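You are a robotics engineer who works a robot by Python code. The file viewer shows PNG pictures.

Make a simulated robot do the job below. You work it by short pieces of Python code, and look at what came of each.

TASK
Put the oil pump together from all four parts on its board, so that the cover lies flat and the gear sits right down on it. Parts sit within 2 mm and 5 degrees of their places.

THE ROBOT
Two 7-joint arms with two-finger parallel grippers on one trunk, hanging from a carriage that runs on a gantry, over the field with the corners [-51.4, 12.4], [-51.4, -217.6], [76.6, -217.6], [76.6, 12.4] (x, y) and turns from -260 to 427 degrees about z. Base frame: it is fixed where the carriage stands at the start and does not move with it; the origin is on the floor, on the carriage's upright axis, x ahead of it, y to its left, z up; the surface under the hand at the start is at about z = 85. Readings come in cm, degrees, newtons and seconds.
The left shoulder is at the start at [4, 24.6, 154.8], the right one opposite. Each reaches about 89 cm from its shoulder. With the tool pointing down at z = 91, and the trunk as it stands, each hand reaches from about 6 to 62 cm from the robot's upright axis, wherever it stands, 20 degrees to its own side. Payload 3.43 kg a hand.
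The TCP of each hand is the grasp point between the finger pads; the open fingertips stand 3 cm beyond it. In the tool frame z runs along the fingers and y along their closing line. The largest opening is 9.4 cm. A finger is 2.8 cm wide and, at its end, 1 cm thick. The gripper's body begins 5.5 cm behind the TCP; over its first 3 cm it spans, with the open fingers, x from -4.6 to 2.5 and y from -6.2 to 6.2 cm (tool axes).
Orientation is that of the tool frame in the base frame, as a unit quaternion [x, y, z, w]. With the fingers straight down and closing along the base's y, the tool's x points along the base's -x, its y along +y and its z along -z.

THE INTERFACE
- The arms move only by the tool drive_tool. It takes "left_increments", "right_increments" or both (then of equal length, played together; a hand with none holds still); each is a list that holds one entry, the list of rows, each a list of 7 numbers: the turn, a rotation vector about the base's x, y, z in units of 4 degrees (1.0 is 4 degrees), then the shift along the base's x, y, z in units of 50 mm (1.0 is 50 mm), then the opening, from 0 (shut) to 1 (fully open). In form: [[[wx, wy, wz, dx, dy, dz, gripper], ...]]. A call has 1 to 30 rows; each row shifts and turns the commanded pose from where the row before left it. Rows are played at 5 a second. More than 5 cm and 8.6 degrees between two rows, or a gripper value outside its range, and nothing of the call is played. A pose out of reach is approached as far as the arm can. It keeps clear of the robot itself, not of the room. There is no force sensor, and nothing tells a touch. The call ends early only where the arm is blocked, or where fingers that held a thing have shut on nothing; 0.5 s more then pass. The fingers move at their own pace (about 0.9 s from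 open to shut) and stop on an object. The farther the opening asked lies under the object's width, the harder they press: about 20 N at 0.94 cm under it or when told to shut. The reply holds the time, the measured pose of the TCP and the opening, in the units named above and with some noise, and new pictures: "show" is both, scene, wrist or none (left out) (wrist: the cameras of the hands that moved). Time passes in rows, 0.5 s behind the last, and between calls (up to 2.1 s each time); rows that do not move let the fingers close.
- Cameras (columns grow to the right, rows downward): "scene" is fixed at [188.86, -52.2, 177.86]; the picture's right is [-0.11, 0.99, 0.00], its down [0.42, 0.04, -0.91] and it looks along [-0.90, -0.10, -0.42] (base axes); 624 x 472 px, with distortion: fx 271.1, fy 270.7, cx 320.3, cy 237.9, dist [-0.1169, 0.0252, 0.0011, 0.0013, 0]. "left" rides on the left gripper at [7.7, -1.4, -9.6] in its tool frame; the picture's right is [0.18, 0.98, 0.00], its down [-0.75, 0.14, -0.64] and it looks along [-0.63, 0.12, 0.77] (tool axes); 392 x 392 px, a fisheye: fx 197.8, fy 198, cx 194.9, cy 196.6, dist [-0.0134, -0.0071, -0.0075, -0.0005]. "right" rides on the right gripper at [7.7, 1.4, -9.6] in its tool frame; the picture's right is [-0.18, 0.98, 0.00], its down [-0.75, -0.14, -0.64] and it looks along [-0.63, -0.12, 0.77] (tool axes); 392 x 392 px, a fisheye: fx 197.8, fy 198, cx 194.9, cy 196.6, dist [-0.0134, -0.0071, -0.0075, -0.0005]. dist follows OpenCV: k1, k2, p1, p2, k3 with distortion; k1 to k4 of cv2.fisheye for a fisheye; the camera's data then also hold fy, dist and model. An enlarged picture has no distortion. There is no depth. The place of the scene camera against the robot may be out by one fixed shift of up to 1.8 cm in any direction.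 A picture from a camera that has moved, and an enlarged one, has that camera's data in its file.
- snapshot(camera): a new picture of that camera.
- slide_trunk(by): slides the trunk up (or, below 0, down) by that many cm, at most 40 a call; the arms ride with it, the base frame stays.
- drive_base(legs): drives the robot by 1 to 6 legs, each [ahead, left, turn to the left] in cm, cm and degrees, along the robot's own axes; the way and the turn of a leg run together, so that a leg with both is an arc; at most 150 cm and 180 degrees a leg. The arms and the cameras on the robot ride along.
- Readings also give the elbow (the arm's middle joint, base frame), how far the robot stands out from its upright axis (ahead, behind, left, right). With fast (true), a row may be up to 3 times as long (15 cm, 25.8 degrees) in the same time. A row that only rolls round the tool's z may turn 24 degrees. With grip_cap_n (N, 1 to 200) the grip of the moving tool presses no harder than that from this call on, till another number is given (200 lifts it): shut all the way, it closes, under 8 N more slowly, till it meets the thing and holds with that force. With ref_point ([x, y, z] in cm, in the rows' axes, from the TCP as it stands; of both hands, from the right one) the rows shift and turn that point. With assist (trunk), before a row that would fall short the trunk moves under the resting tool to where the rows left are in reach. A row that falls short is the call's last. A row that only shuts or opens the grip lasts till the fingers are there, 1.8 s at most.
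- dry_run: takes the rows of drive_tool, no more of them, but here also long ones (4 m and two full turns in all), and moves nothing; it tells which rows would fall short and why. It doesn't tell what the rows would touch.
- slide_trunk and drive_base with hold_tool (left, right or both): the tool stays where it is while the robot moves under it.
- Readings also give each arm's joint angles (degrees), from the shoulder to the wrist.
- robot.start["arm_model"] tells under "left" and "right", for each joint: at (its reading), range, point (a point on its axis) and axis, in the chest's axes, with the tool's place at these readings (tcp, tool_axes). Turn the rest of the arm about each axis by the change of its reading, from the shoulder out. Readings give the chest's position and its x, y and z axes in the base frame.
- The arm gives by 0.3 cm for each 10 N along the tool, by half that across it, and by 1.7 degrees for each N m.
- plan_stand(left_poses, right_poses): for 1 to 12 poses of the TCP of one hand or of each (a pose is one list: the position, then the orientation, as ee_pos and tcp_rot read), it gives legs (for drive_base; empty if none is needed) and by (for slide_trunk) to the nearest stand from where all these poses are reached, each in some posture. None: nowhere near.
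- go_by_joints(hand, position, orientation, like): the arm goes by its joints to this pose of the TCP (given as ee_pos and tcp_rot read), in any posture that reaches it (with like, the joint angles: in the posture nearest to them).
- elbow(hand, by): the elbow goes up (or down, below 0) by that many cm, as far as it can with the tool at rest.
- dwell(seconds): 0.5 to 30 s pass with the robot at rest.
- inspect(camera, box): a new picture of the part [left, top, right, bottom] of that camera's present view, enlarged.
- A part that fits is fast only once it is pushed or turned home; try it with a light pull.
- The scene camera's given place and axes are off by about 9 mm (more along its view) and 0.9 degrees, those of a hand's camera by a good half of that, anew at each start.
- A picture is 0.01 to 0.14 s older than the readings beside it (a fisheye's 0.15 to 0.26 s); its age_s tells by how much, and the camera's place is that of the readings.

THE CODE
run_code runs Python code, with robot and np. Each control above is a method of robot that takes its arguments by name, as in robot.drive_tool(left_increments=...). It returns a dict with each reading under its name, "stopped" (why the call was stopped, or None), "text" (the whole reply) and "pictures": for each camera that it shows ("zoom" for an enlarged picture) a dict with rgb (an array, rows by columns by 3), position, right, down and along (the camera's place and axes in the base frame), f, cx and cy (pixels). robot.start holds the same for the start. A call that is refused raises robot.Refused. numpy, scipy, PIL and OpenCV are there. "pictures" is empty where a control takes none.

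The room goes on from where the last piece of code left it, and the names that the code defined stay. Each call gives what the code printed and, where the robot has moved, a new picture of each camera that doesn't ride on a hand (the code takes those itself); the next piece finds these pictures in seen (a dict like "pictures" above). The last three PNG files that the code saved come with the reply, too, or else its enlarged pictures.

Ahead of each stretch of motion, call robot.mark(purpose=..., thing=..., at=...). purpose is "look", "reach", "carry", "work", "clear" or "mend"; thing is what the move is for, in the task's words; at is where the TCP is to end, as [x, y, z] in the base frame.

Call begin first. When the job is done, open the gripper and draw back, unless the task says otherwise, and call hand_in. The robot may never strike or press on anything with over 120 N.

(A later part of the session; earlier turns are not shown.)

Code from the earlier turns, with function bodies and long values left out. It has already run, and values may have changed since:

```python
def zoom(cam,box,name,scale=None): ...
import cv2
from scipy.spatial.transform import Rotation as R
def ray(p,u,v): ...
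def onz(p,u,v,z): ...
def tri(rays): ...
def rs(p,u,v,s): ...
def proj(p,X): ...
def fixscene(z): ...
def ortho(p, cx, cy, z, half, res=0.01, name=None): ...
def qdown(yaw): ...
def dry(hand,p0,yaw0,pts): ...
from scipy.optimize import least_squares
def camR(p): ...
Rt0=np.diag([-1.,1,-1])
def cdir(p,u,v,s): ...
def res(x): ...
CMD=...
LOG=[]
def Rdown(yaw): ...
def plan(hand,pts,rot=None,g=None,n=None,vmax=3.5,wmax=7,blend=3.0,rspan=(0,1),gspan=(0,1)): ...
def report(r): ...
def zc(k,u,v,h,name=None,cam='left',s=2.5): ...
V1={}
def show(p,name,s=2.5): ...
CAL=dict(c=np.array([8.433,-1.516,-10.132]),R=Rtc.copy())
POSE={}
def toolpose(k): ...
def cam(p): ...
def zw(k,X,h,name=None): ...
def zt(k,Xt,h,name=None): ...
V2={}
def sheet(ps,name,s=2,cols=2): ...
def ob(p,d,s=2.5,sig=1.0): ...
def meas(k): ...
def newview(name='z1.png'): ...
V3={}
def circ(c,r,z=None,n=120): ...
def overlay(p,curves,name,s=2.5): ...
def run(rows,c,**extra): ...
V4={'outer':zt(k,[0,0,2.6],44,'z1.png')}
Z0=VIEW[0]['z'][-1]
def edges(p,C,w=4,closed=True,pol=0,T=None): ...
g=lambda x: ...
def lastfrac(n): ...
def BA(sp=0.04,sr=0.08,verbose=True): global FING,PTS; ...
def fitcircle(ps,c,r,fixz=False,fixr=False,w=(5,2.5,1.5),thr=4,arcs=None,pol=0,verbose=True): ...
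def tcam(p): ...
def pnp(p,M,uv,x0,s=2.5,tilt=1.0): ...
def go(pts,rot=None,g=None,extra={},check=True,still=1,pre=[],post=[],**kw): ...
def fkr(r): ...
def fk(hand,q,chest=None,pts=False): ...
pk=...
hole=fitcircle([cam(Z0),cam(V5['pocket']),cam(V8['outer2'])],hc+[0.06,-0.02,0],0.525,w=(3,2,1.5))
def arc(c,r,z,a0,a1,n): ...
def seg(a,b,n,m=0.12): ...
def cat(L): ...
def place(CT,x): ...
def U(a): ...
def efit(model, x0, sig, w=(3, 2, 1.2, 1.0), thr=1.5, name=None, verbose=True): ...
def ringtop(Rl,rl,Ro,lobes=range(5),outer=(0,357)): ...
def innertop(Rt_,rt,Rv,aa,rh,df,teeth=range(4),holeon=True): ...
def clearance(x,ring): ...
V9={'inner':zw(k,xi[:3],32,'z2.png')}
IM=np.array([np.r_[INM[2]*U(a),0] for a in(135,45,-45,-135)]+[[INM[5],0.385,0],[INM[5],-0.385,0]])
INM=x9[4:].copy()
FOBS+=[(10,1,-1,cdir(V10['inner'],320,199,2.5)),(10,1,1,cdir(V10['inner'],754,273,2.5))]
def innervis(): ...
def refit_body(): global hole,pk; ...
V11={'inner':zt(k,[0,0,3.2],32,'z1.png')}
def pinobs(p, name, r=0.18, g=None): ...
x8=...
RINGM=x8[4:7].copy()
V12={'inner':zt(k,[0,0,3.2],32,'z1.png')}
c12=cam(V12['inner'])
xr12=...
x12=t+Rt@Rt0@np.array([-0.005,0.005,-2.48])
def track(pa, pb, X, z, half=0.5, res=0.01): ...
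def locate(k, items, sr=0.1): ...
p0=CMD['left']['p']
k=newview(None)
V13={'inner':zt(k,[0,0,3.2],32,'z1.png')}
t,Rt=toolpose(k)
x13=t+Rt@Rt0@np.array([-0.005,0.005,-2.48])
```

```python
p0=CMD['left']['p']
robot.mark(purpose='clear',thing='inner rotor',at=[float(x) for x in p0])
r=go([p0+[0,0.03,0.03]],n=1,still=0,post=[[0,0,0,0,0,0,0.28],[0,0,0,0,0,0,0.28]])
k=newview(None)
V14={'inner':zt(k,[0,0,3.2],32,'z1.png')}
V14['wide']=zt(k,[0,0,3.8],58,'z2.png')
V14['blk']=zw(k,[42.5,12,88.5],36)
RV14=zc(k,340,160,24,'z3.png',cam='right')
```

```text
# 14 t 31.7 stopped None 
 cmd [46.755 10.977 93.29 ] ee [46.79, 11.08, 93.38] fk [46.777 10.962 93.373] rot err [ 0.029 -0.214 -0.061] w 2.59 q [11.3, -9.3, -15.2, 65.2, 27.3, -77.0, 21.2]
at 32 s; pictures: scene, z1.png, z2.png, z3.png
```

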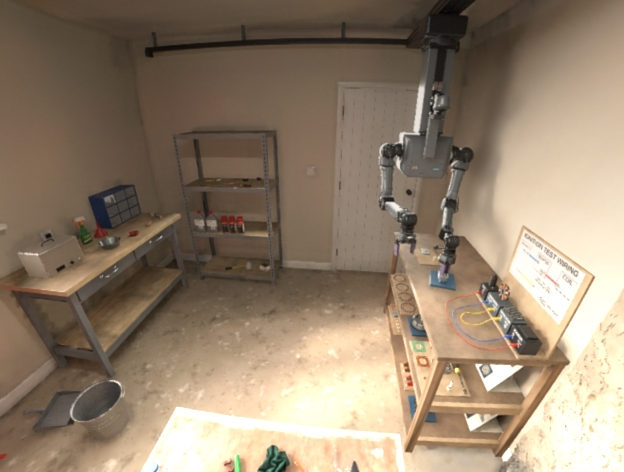

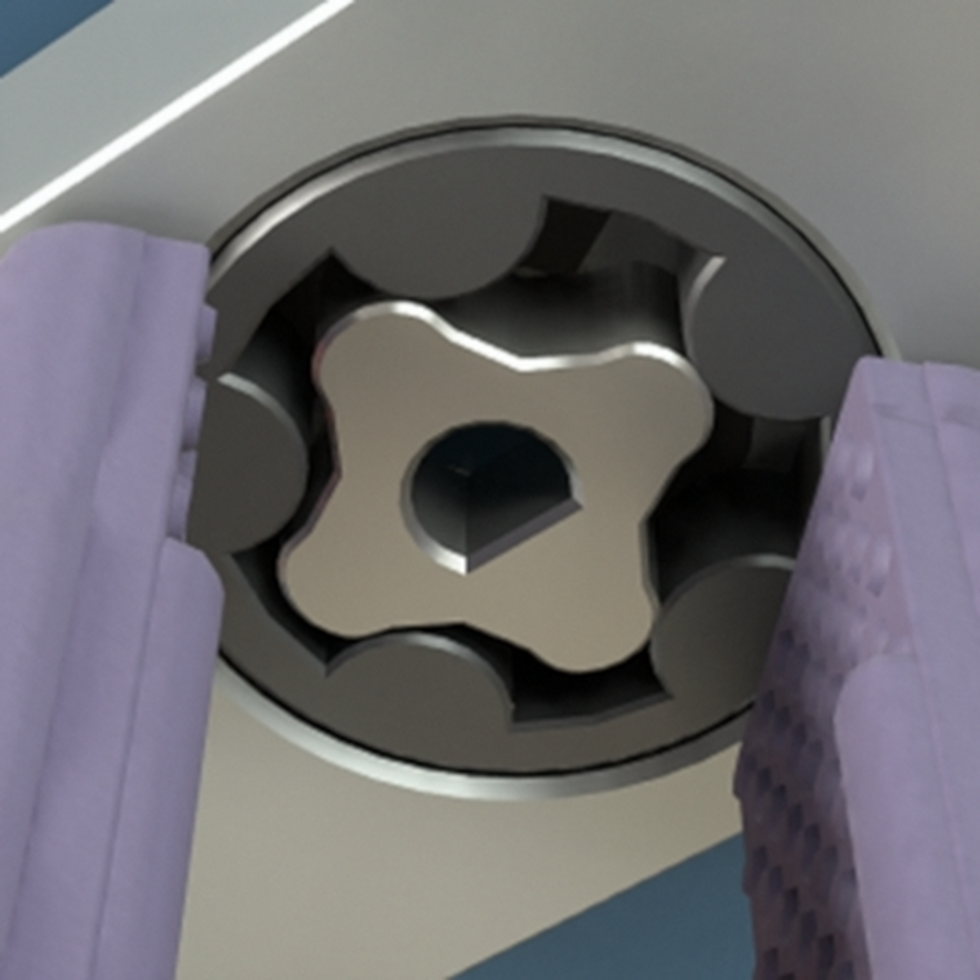

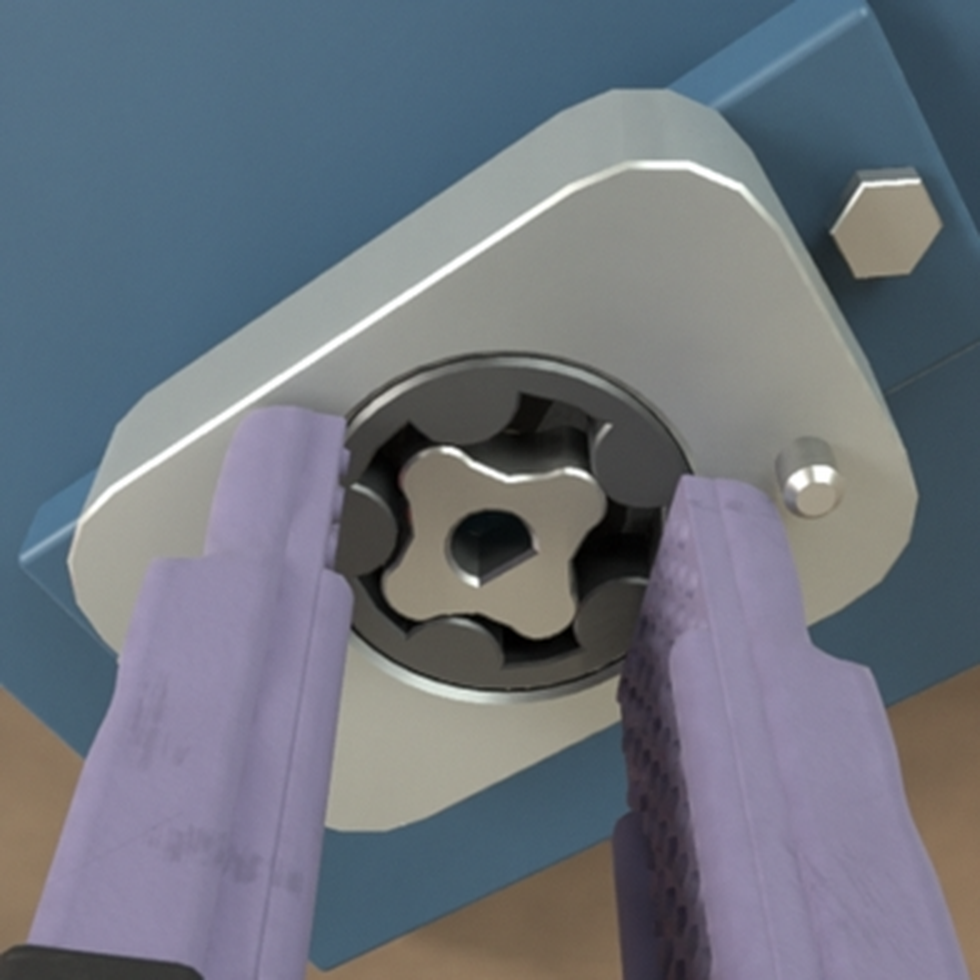

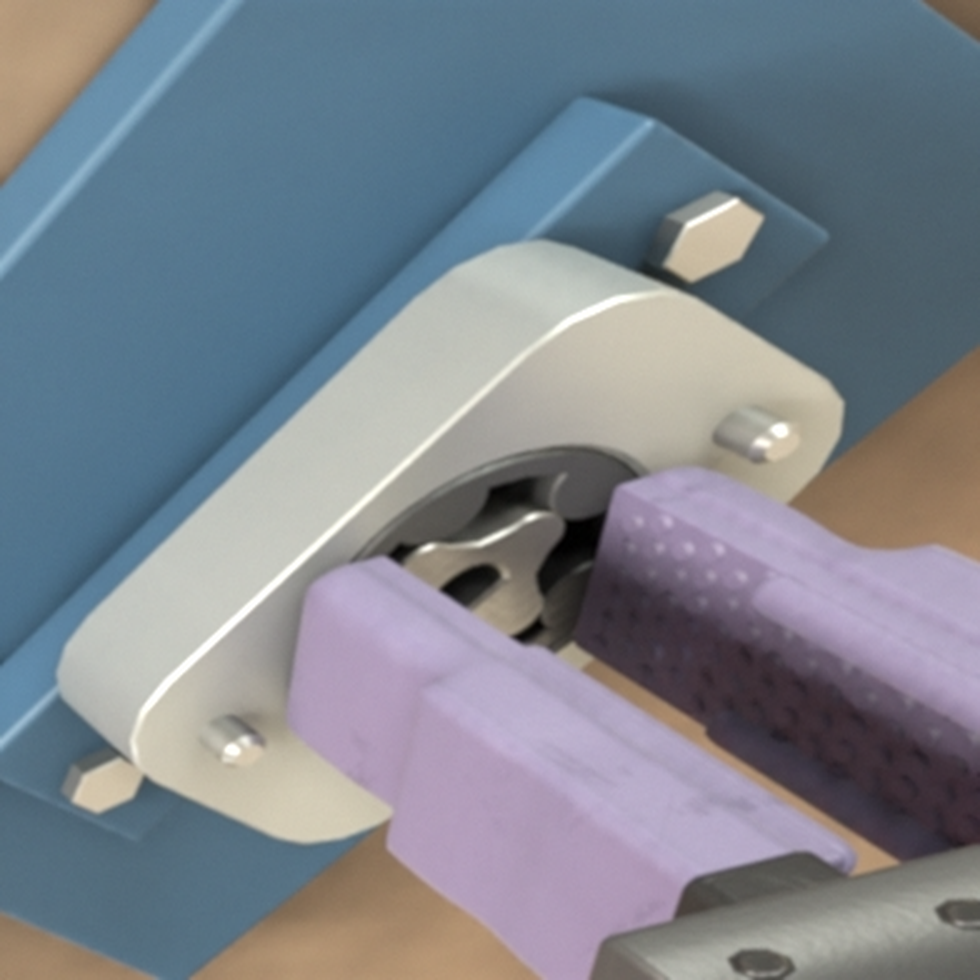

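```python
locate(14,[('pin1',V12['blk'],V14['blk'],0.35),('bolt',V12['blk'],V14['blk'],0.7),('h0',V12['blk'],V14['blk'],0.6),('h1',V12['blk'],V14['blk'],0.5)])
c14=cam(V14['inner'])
pk14=fitcircle([c14],pk[:3],pk[3],fixr=True,arcs=[[(-5,75),(155,265)]],w=(2,1.5,1))
x=pnp(c14,IM,[(522,372),(640,520),(465,622),(343,474),(582,507),(467,574)],[hole[0],hole[1],pk[2],0,0,76],tilt=0.1)
xin=efit(lambda x:[(c14,place(innertop(*INM),x[:4]))],np.r_[x[:3],x[5]],[1,1,1,5],w=(1.5,1.2,1))
o=c14['position'];xin[:3]=o+(xin[:3]-o)*(pk14[2]-0.015-o[2])/(xin[2]-o[2])
print('inner-hole',xin[:3]-pk14[:3]-(hole[:3]-pk[:3]),'flat normal',xin[3])
def covertop(x):
    return cat([arc(x[0:2],x[4],0,0,350,36),arc(x[2:4],x[4],0,0,350,36),arc((0,0),x[5],x[6],0,354,60),arc((0,0),x[7],x[6],0,354,60)])
a=np.radians(-3.0);Rz=R.from_euler('z',3.0,degrees=True)
h1=Rz.apply(PTS['ch1']-PTS['ch0']);h2=Rz.apply(PTS['ch2']-PTS['ch0']);print(h1,h2)
for n,(A_,B_,C_) in dict(cover=(PTS['ch1'],PTS['ch2'],PTS['ch0']),body=(PTS['pin1'],PTS['pin2'],hole[:3])).items():
    d=(B_-A_)[:2];L=np.linalg.norm(d);u=d/L;w=(C_-A_)[:2]
    print(n,'len',L,'ang',np.degrees(np.arctan2(u[1],u[0])),'shaft along',w@u,'across',u[0]*w[1]-u[1]*w[0])
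print(PTS['ch0'],PTS['ch1'],PTS['ch2'],PTS['sb0'])
ortho(cam(V2['cover']),PTS['ch0'][0],PTS['ch0'][1],PTS['ch1'][2],5.5,0.011,'z1.png')
ortho(cam(Z0),hole[0],hole[1],pk[2],5.5,0.011,'z2.png')
```

```text
pin1 [399.5 901.3] 0.98; bolt [503.6 509.2] 1.0; h0 [215.3 419.6] 0.98; h1 [293.7 452.4] 0.99; 
pose [46.744 10.999 93.312] [-0.033  0.037 -0.061  0.093 -0.002  0.078] rms 1.72
circle [46.553 11.016 90.176  2.177] n 62 med 0.09669487913615538
pnp [46.758 11.019 90.051 -0.028 -0.015 75.988] rms 0.53
fit [46.696 10.955 90.2   75.936] 
  sd [0.004 0.003 0.007 0.053] n 163 / 172 med 0.107
inner-hole [-0.071  0.019  0.987] flat normal 75.93615516440171
[-3.274  0.974 -0.407] [ 3.075 -1.359 -0.407]
cover len 6.763922035690962 ang -23.178134430174907 shaft along 3.4091737062969987 across 0.21516898757078673
body len 6.749637018733264 ang -33.58151198567062 shaft along 3.3955443266743353 across 0.22587625918682375
[11.231  9.519 87.124] [ 8.012 10.663 86.717] [14.23   8.001 86.717] [23.099 11.568 85.839]
at 32 s; pictures: z1.png, z2.png
```

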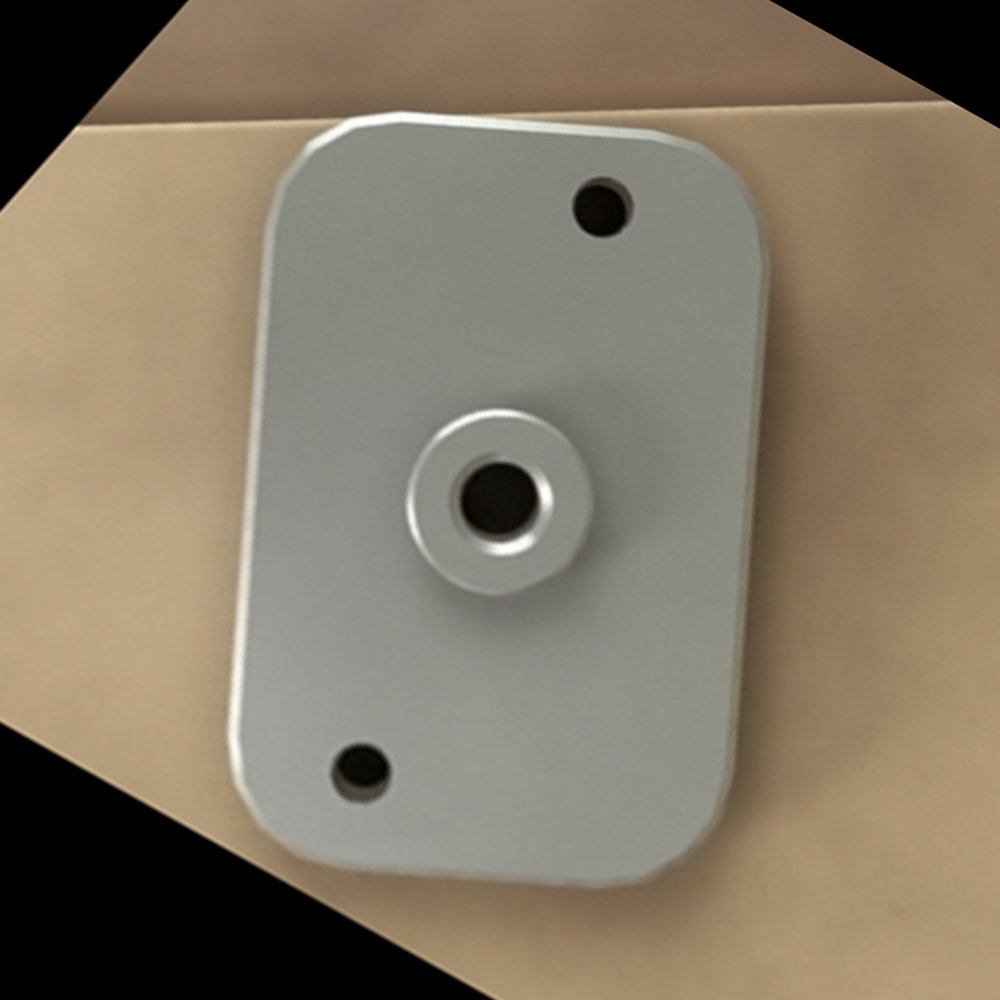

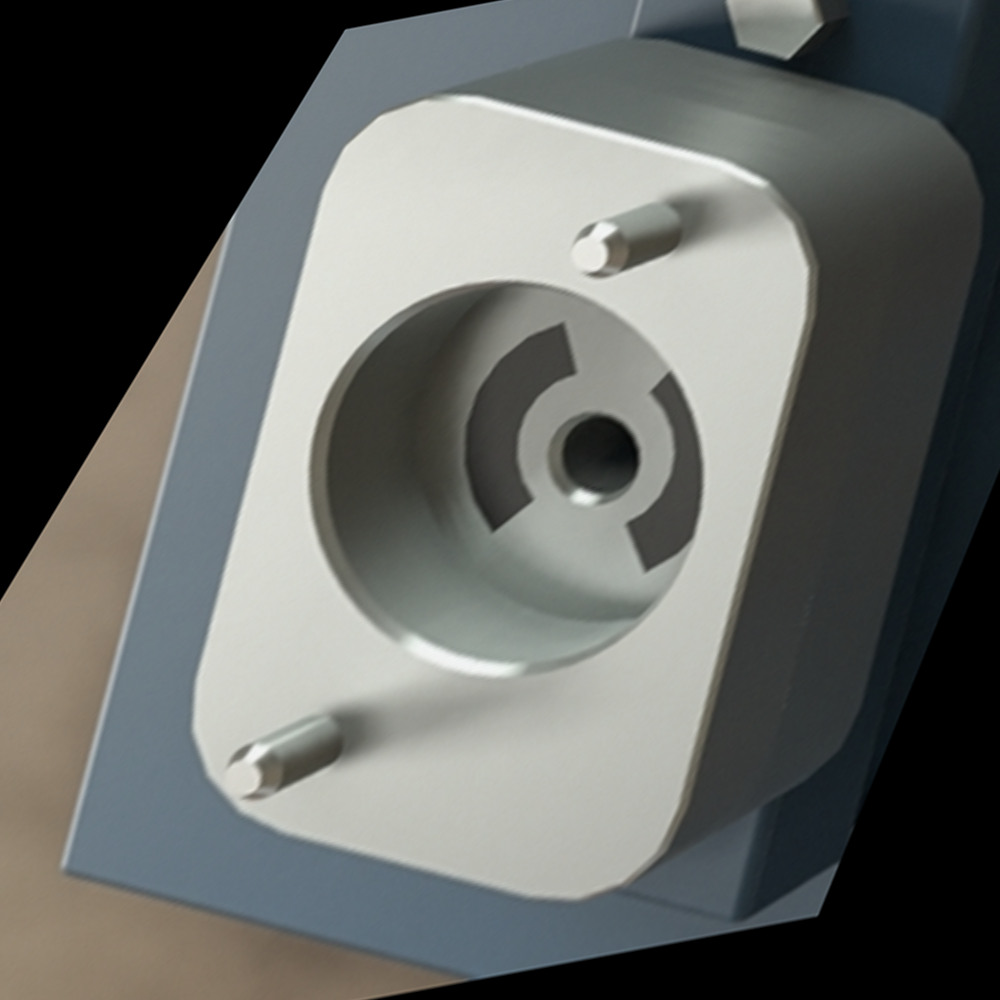

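```python
FLAT=xin[3];INOFF=np.array([-0.06,0.02])
cv=PTS['ch0'].copy()
p0=CMD['left']['p']
robot.mark(purpose='reach',thing='cover of the oil pump',at=[float(cv[0]),float(cv[1]),89.1])
r=go([[p0[0],p0[1],98.5],[cv[0],cv[1],98],[cv[0],cv[1],89.9]],-3.9,0.77,blend=4,rspan=(0.1,0.85),gspan=(0.25,0.7),still=1)
k=newview()
V15={'wide':zw(k,cv,64,'z2.png')}
V15['h1']=zw(k,PTS['ch1'],32);V15['h2']=zw(k,PTS['ch2'],32);V15['h0']=zw(k,PTS['ch0'],32)
V15['stand']=zw(k,[24,12.2,87.5],32,'z3.png')
```

```text
# 15 t 36.1 stopped None 
 cmd [11.231  9.519 89.9  ] ee [11.15, 9.54, 89.76] fk [11.099  9.486 89.907] rot err [0.135 0.153 0.14 ] w 7.28 q [-28.7, 18.8, -47.7, 101.4, 24.9, -67.0, 22.9]
at 36 s; pictures: scene, z1.png, z2.png, z3.png
```

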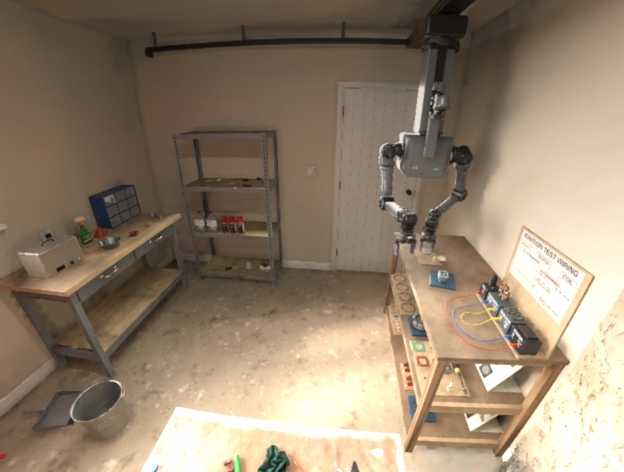

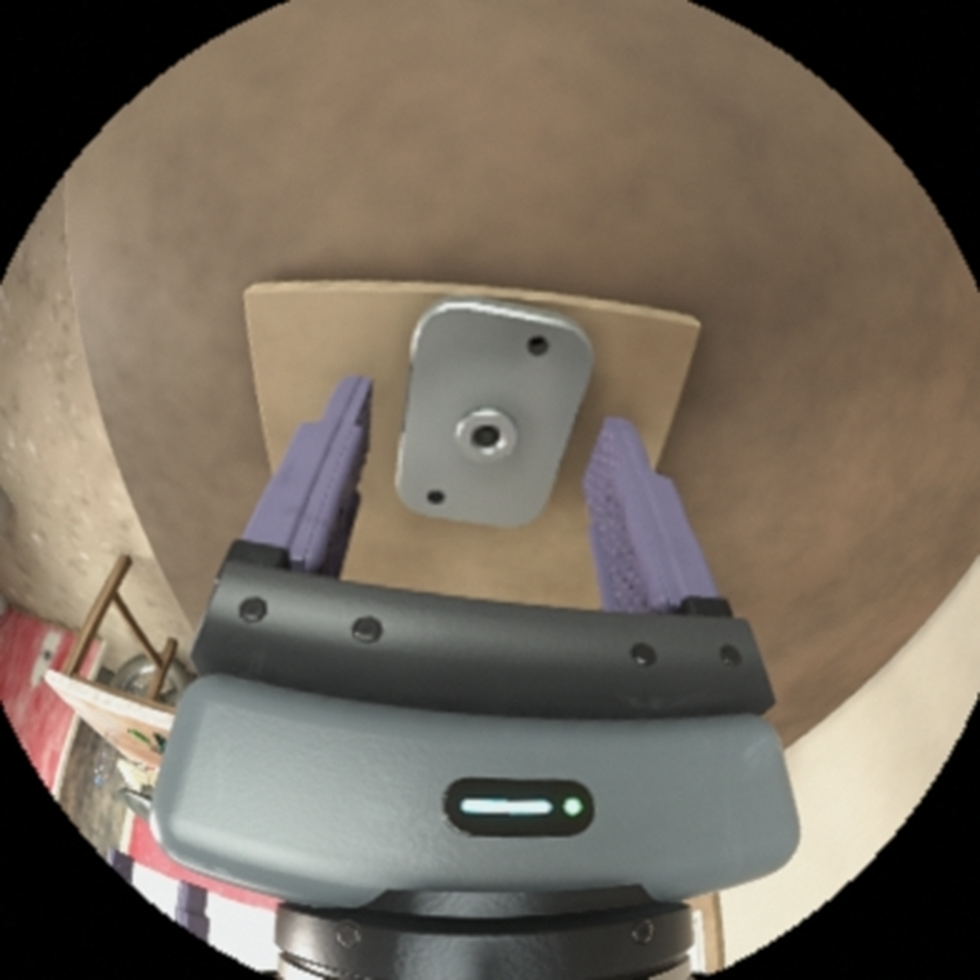

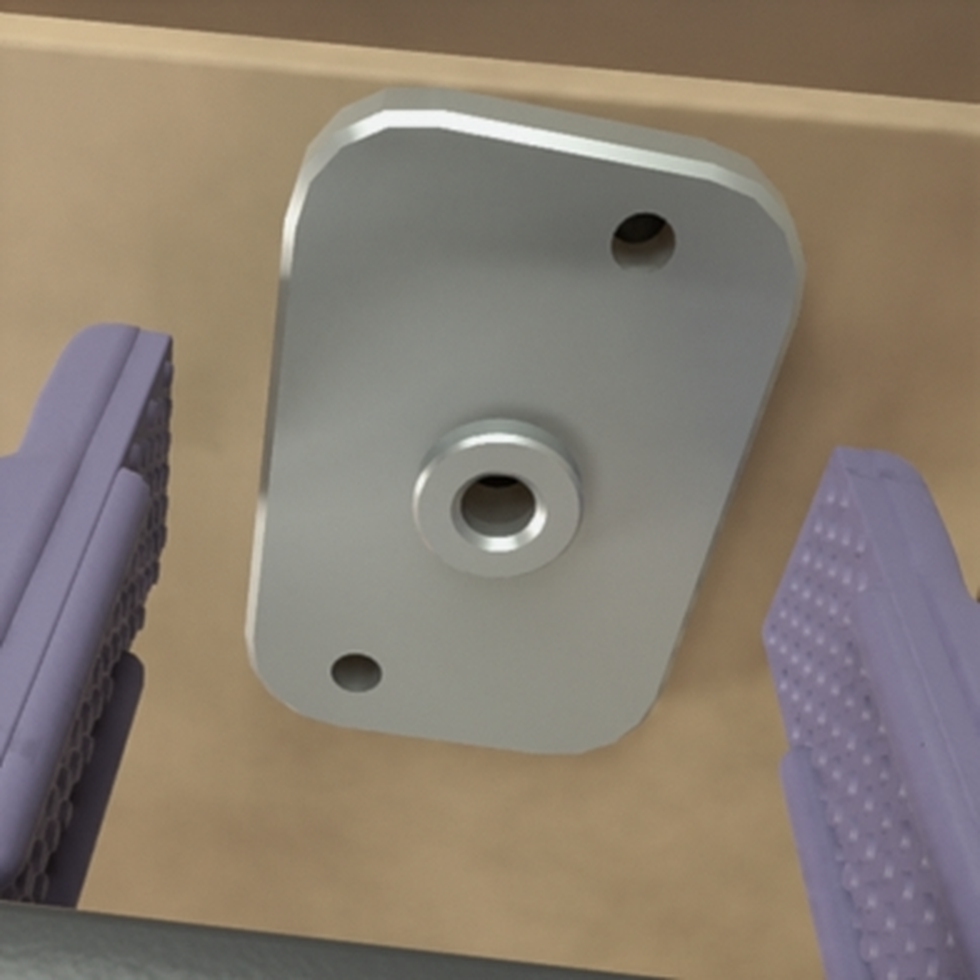

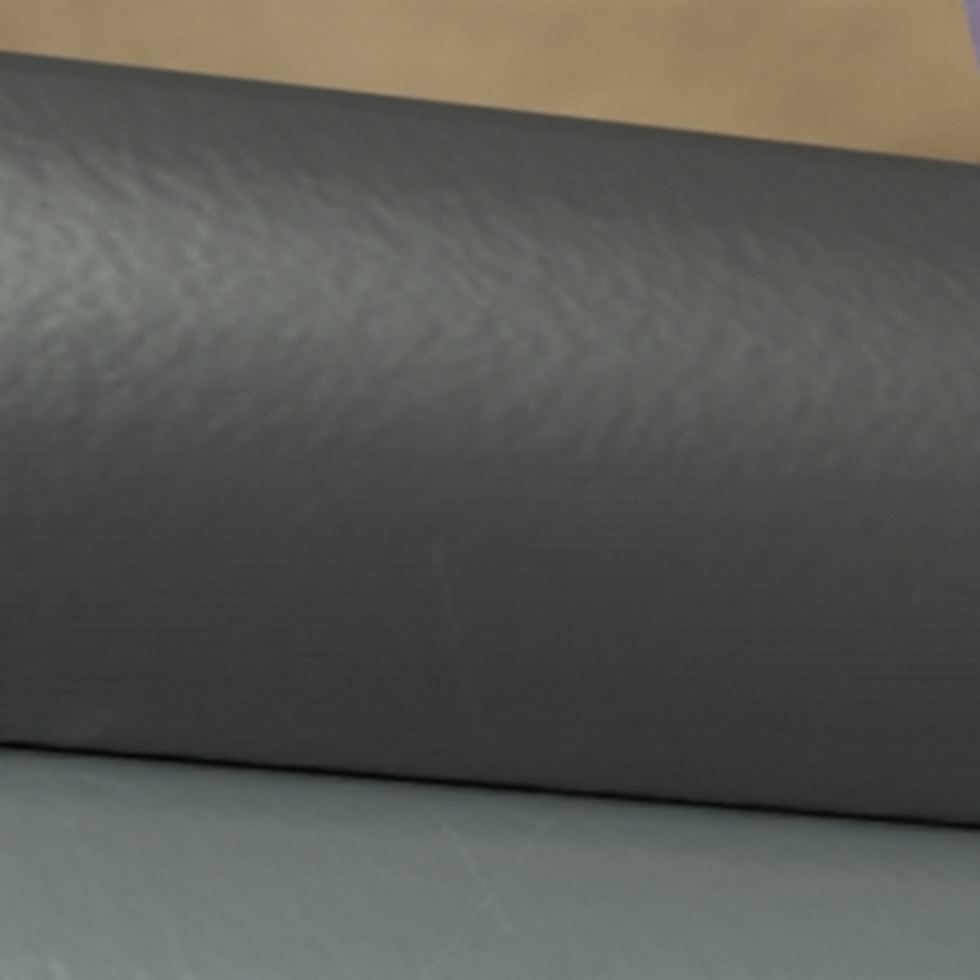

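```python
def circobs(p,X,r,g=None,w=(3,2,1.2),thr=2):
    c=p if 'cal' in p else cam(p);X=np.array(X,float)
    if g is not None:
        pg=g[0] if 'cal' in g[0] else cam(g[0])
        X=onz(pg,(g[1]+.5)/2.5-.5,(g[2]+.5)/2.5-.5,X[2])
    x=fitcircle([c],X,r,fixz=True,w=w,thr=thr,verbose=False)
    uv=(proj(c,x[:3])[0]+.5)*2.5-.5;print(uv,x[3].round(3),end='; ');return tuple(uv)
new=[]
for p,n,r_,g in [(V15['h1'],'ch1',.335,(V15['wide'],644,243)),(V15['h2'],'ch2',.335,(V15['wide'],357,673)),(V15['h0'],'ch0',.575,(V15['wide'],498,510))]:
    new.append((p,{n:circobs(p,PTS[n],r_,g)}))
for p,n,r_ in [(V2['cv1'],'ch1',.335),(V2['cv3'],'ch2',.335),(V2['cv2'],'ch0',.575),(V3['cv1'],'ch1',.335),(V3['cv3'],'ch2',.335),(V3['cover'],'ch0',.575),(V1['cv3'],'ch2',.335),(V1['cv2'],'ch0',.575),(V9['cv1'],'ch1',.335),(V9['cover'],'ch0',.575),(V4['cover'],'ch0',.575)]:
    new.append((p,{n:circobs(p,PTS[n],r_,w=(2.5,2,1.2))}))
for p,d in new: ob(p,d,sig=0.6)
FOBS+=[(15,1,-1,cdir(V15['wide'],172,334,2.5)),(15,1,1,cdir(V15['wide'],837,446,2.5)),(15,-1,1,cdir(V15['wide'],762,630,2.5))]
BA(sp=0.06);refit_body()
t,Rt=toolpose(15);print(t,PTS['ch0']-t,PTS['ch1']-t,PTS['sb0'])
for n,(A_,B_,C_) in dict(cover=(PTS['ch1'],PTS['ch2'],PTS['ch0']),body=(PTS['pin1'],PTS['pin2'],hole[:3])).items():
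    d=(B_-A_)[:2];L=np.linalg.norm(d);u=d/L;w=(C_-A_)[:2]
    print(n,'len',L,'ang',np.degrees(np.arctan2(u[1],u[0])),'shaft along',w@u,'across',u[0]*w[1]-u[1]*w[0])
c15=cam(V15['wide'])
xc=efit(lambda x:[(c15,place(cat([seg((-2.6,x[4],0),(2.6,x[4],0),40,0),seg((-2.6,-x[4],0),(2.6,-x[4],0),40,0)]),x[:4]))],np.r_[PTS['ch0'][:2],PTS['ch1'][2],-3.9,2.7],[1e-3,1,1e-3,3,1],w=(1.5,1,1),name='z1.png')
```

```text
[473.948 523.115] 0.335; [508.966 473.1  ] 0.333; [505.865 495.881] 0.554; [486.681 530.945] 0.337; [478.743 540.826] 0.337; [481.391 556.73 ] 0.558; [200.309 733.068] 0.335; [416.588 552.674] 0.336; [372.929 597.336] 0.556; [498.465 616.321] 0.335; [555.833 584.09 ] 0.558; [535.904 482.176] 0.335; [516.966 432.119] 0.553; [352.332 606.086] 0.555; cam [  8.572  -1.567 -10.384  -0.103   0.051  -0.031   1.381   0.082] 
 sd [0.041 0.022 0.061 0.068 0.085 0.056 0.008 0.015]
[[ 0.    -0.019  0.005 -0.027  0.036  0.019 -0.039 -0.016  0.   ]
 [ 1.    -0.033  0.048 -0.063  0.025 -0.021 -0.023  0.012 -0.037]
 [ 2.    -0.031 -0.039  0.001  0.006 -0.027  0.063  0.017 -0.264]
 [ 3.    -0.02  -0.045 -0.022  0.004  0.037 -0.011  0.    -0.35 ]
 [ 4.    -0.03   0.01  -0.09  -0.041  0.039 -0.015 -0.002 -0.   ]
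 [ 5.    -0.046  0.006  0.029 -0.007 -0.01   0.039  0.     0.294]
 [ 6.     0.075  0.03   0.095 -0.011 -0.015  0.037  0.     0.   ]
 [ 7.    -0.022 -0.041  0.076  0.     0.003 -0.023 -0.    -0.   ]
 [ 8.    -0.046  0.041 -0.063  0.02   0.043 -0.042 -0.02   0.   ]
 [ 9.     0.09   0.112  0.095  0.005 -0.015  0.002 -0.007 -0.   ]
 [10.     0.033 -0.01   0.025 -0.007  0.005  0.016  0.003  0.   ]
 [11.    -0.011 -0.003 -0.064  0.007  0.012 -0.022  0.     0.   ]
 [12.     0.058 -0.028 -0.029 -0.001 -0.02   0.03   0.    -0.   ]
 [15.     0.028 -0.068  0.052 -0.009 -0.014 -0.001  0.02  -0.   ]]
res rms 0.6248025316792473 [('f', 2.9), (('h0', 5), 2.6), (('h3', 5), 1.7), ('f', 1.6), (('pin2', 11), 1.5), (('pin1', 11), 1.5)]
circle [46.554 11.042 90.147  2.177] n 275 med 0.204327817402558
circle [46.787 10.978 89.144  0.528] n 351 med 0.1897562065134284
[11.127  9.418 89.959] [ 0.113  0.103 -2.847] [-3.108  1.243 -3.253] [23.097 11.574 85.834]
cover len 6.77282167248902 ang -23.115014975309887 shaft along 3.4096857151319115 across 0.21598235549336264
body len 6.752573802623461 ang -33.587135073634634 shaft along 3.397064708578441 across 0.22570003964524288
fit [11.24   9.519 86.706 -4.102  2.683] 
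  sd [0.001 0.001 0.001 0.04  0.001] n 79 / 80 med 0.003
at 36 s; pictures: z1.png
```

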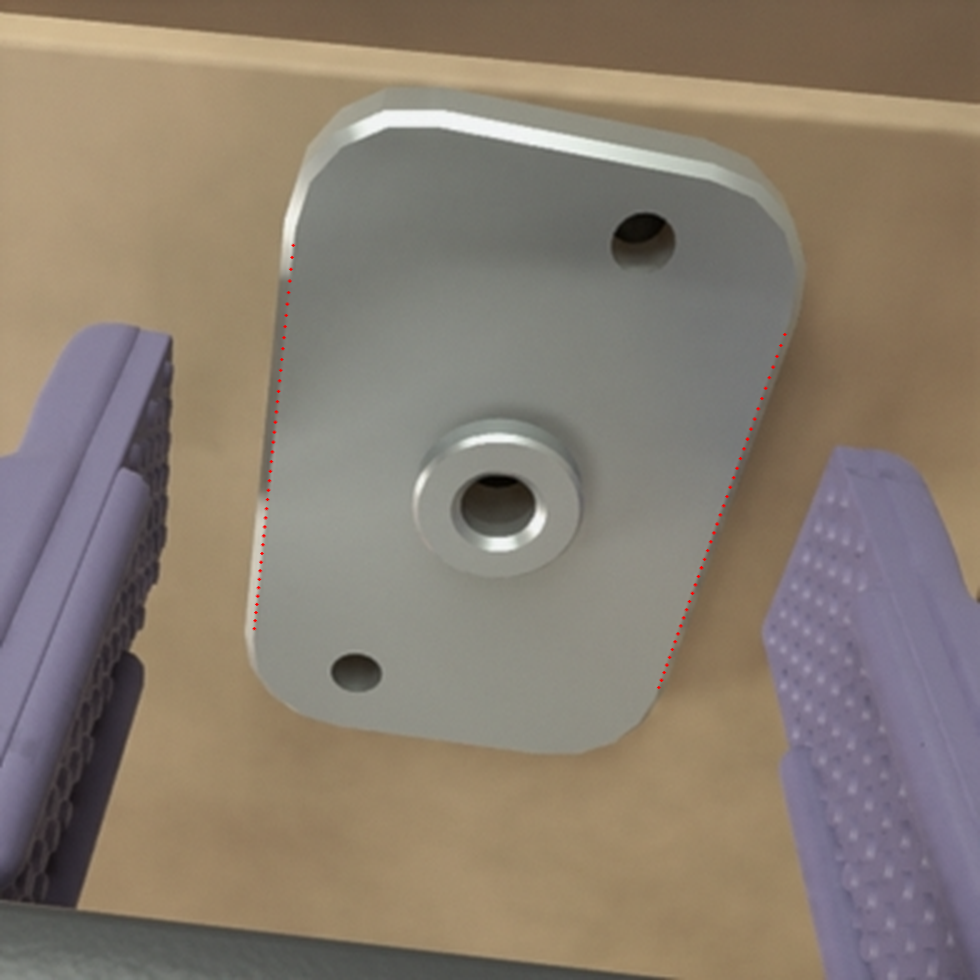

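```python
p0=CMD['left']['p']
r=go([p0+[0.1,0.09,-0.87]],-4.2,0.67,n=3,still=0,post=[[0,0,0,0,0,0,0.0]])
k=newview(None)
V16={'wide':zt(k,[0,0,2.4],64,'z1.png')}
for n,m in (('h1','ch1'),('h2','ch2'),('h0','ch0')): V16[n]=zw(k,PTS[m],32)
Rz=R.from_euler('z',4.1,degrees=True)
CH1=Rz.apply(PTS['ch1']-PTS['ch0']);CH2=Rz.apply(PTS['ch2']-PTS['ch0']);HB=-CH1[2];print(CH1,CH2)
def covermodel(V,camf):
    cw,c1,c2,c0=[camf(V[n]) for n in('wide','h1','h2','h0')]
    A=arc(CH1,0.335,0,0,354,60);B=arc(CH2,0.335,0,0,354,60);C_=arc((0,0),0.555,HB,0,354,60)
    S=cat([seg((-2.6,2.683,0),(-1.5,2.683,0),12,0),seg((-2.6,-2.683,0),(-1.8,-2.683,0),12,0)])
    return lambda x:[(c1,place(A,x)),(c2,place(B,x)),(c0,place(C_,x)),(cw,place(S,x))]
t,Rt=toolpose(k);g0=Rt0@Rt.T@(PTS['ch0']-[0,0,HB]-t);print(g0)
cvh=efit(covermodel(V16,tcam),np.r_[g0[0],0,g0[2],0,0,0],[1,1,1,3,1,1],w=(8,4,2,1.2,1),name='z2.png')
zoom('scene',[415,243,448,268],'z3.png',1.6)
```

```text
# 16 t 37.9 stopped None 
 cmd [11.331  9.609 89.03 ] ee [11.38, 9.53, 89.12] fk [11.414  9.537 89.062] rot err [ 0.127  0.067 -0.08 ] w 5.53 q [-28.5, 17.9, -46.5, 99.6, 23.2, -65.9, 22.8]
[-3.294  0.907 -0.406] [ 3.109 -1.3   -0.404]
[-0.169 -0.034 -2.355]
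fit [-0.13  -0.004 -2.288 -0.063  0.006 -0.135] 
  sd [0.003 0.001 0.004 0.014 0.096 0.049] n 200 / 204 med 0.095
at 38 s; pictures: scene, z1.png, z2.png, z3.png
```

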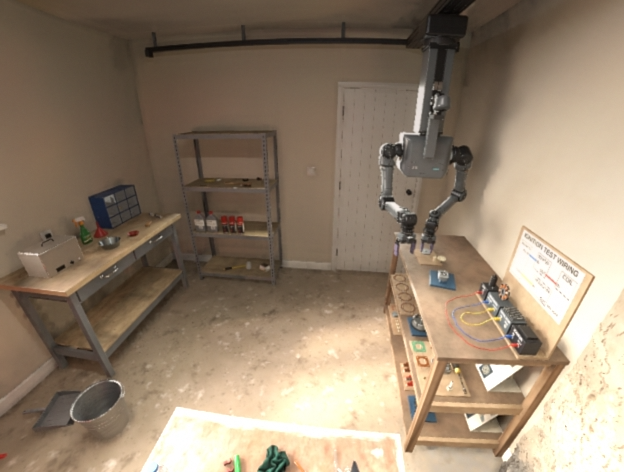

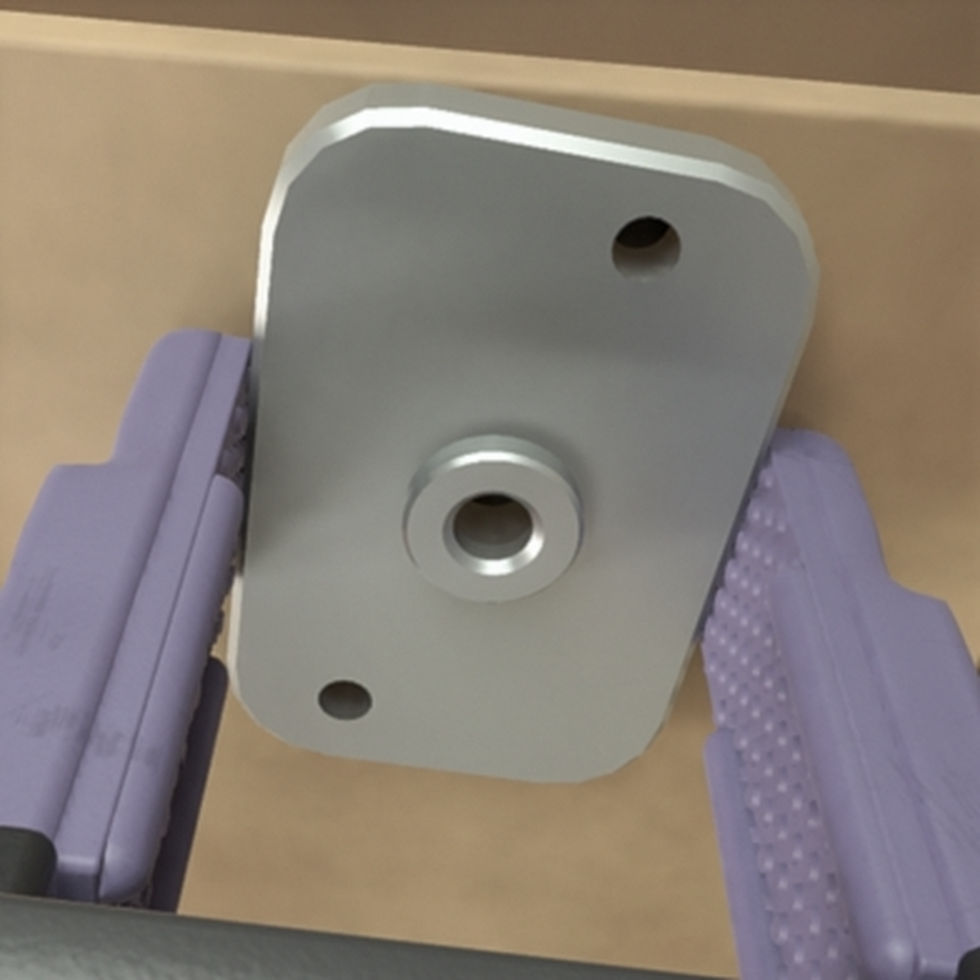

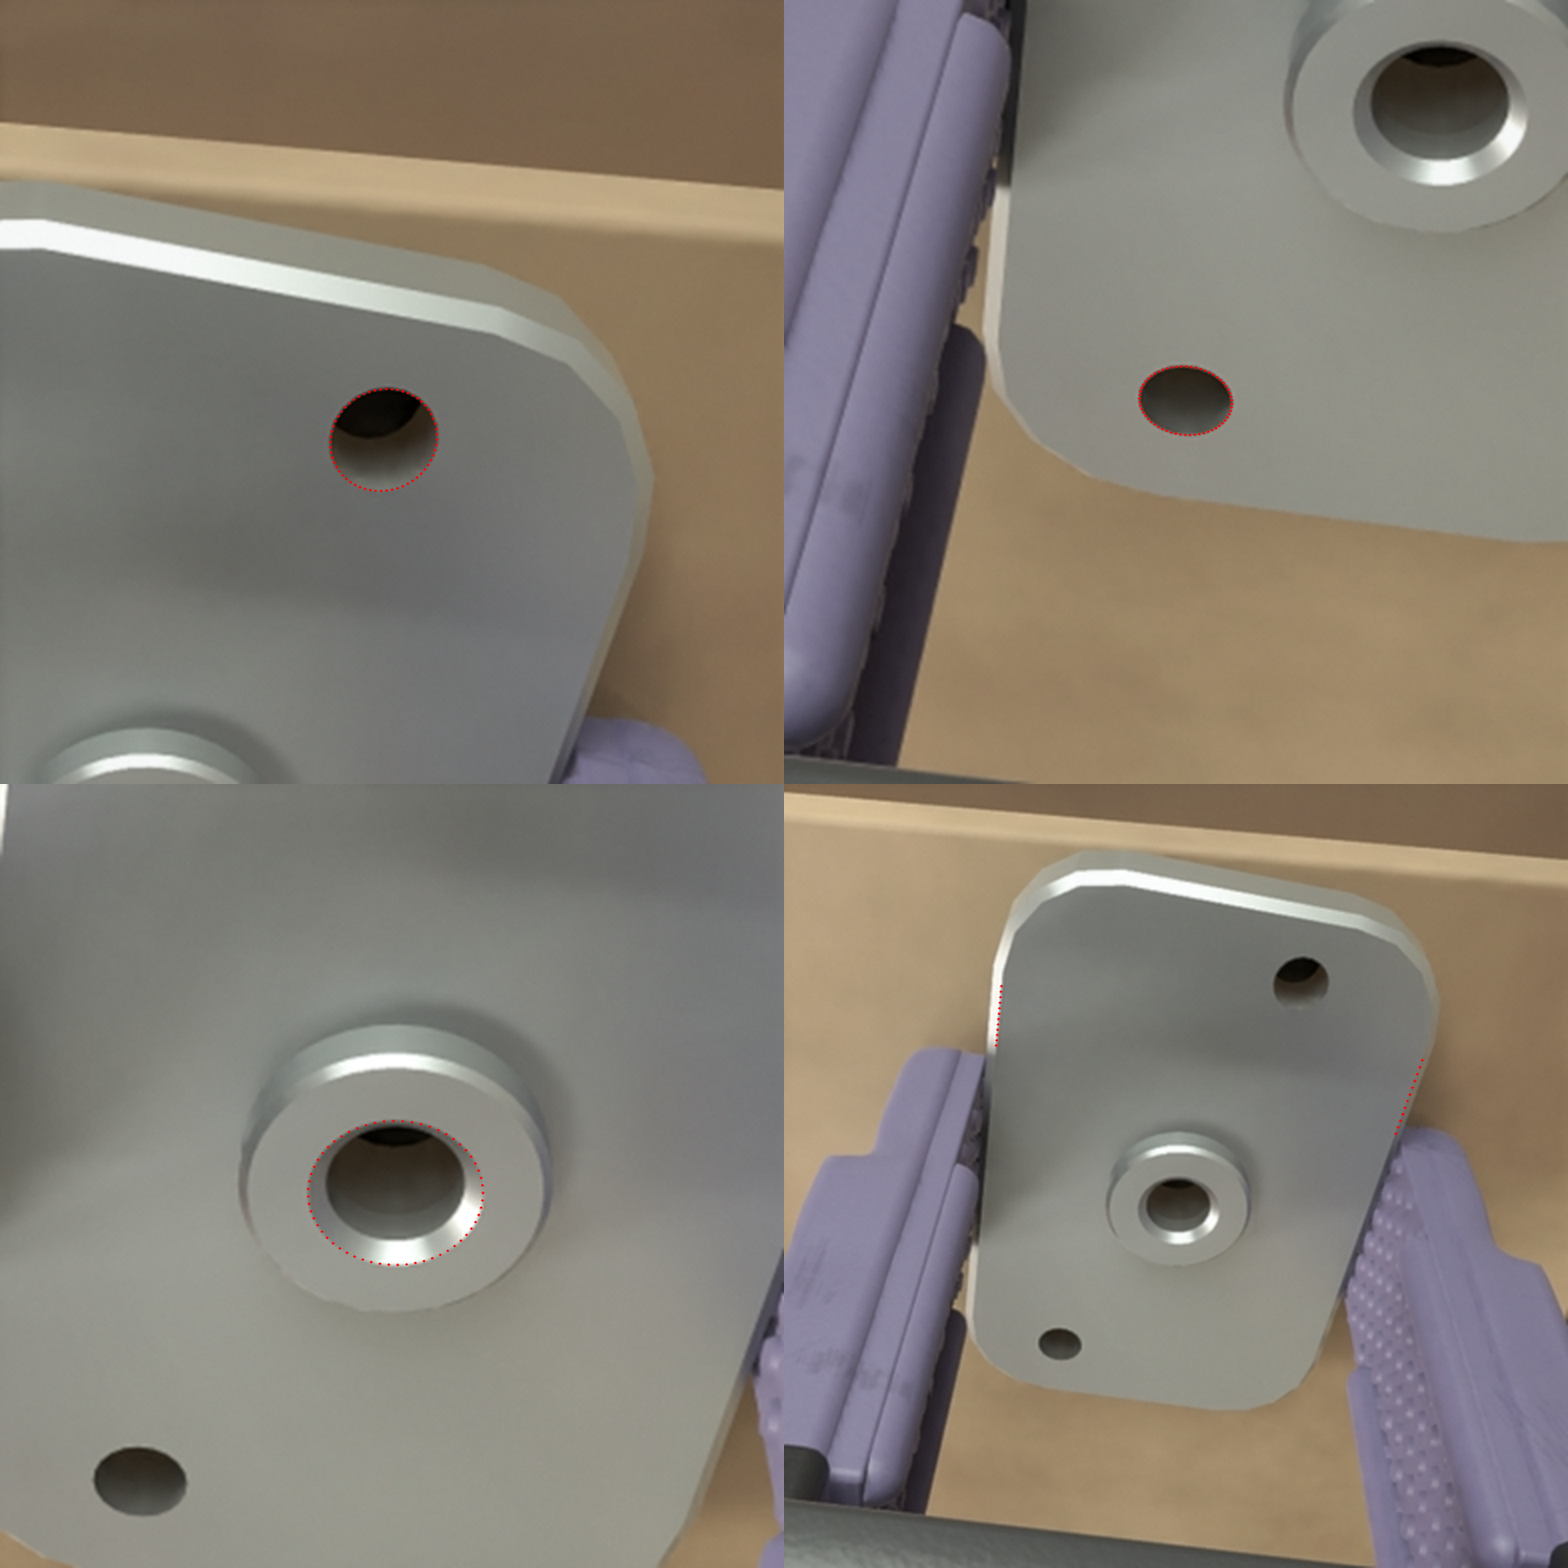

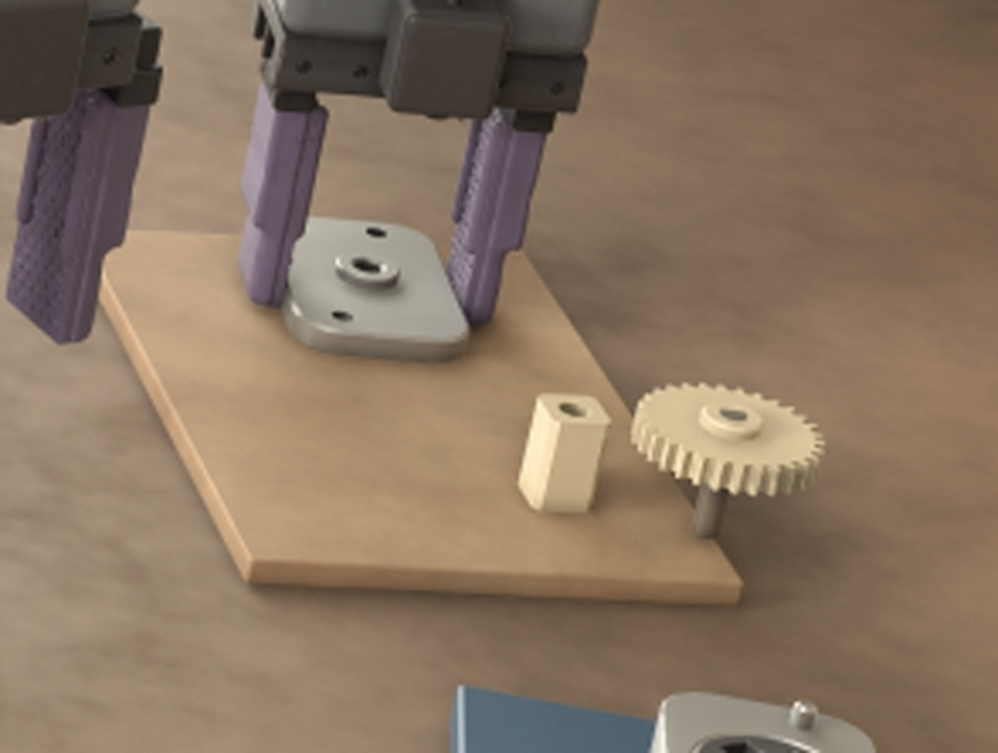

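```python
def covertarget():
    a=(PTS['pin2']-PTS['pin1'])[:2];b=(CH2-CH1)[:2]
    ang=np.degrees(np.arctan2(a[1],a[0])-np.arctan2(b[1],b[0]))
    c=(PTS['pin1']+PTS['pin2'])/2-R.from_euler('z',ang,degrees=True).apply((CH1+CH2)/2)
    return np.r_[c[:2],pk[2]+0.9,ang]
ct=covertarget();print(ct,PTS['pin1'])
yaw=ct[3]-cvh[3]
tg=ct[:3]+[0,0,1.2]-R.from_euler('z',yaw,degrees=True).apply(cvh[:3]);print(tg,yaw)
p0=CMD['left']['p']
robot.mark(purpose='carry',thing='cover onto the dowels of the pump body',at=[float(tg[0]),float(tg[1]),float(tg[2]-1.2)])
r=go([[p0[0],p0[1],98.5],[tg[0],tg[1],99],tg],yaw,None,blend=4,rspan=(0.1,0.88),still=2)
k=newview()
def coverpics(k,name):
    V={'wide':zt(k,[0,0,3.4],72,name)}
    for n,m in (('h1',CH1),('h2',CH2),('h0',np.zeros(3))): V[n]=zt(k,Rt0@(cvh[:3]+m+[0,0,HB]),32)
    return V
V17=coverpics(k,'z2.png')
V17['blk']=zw(k,[42,12,88],36,'z3.png')
cvh2=efit(covermodel(V17,tcam),cvh,[1,1,1,3,1,1],w=(4,2,1.2,1))
```

```text
[ 46.784  10.969  91.047 -14.572] [43.833 12.669 90.818]
[46.911 10.94  94.535] -14.509067971449243
# 17 t 42.6 stopped None 
 cmd [46.911 10.94  94.535] ee [46.88, 11.05, 94.49] fk [46.862 11.013 94.471] rot err [ 0.091 -0.118  0.305] w 5.55 q [10.6, -5.2, -17.4, 69.3, 11.5, -80.7, -7.5]
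fit [-0.136 -0.008 -2.277  0.017 -0.234  0.015] 
  sd [0.003 0.001 0.005 0.018 0.103 0.062] n 199 / 204 med 0.1
at 43 s; pictures: scene, z1.png, z2.png, z3.png
```

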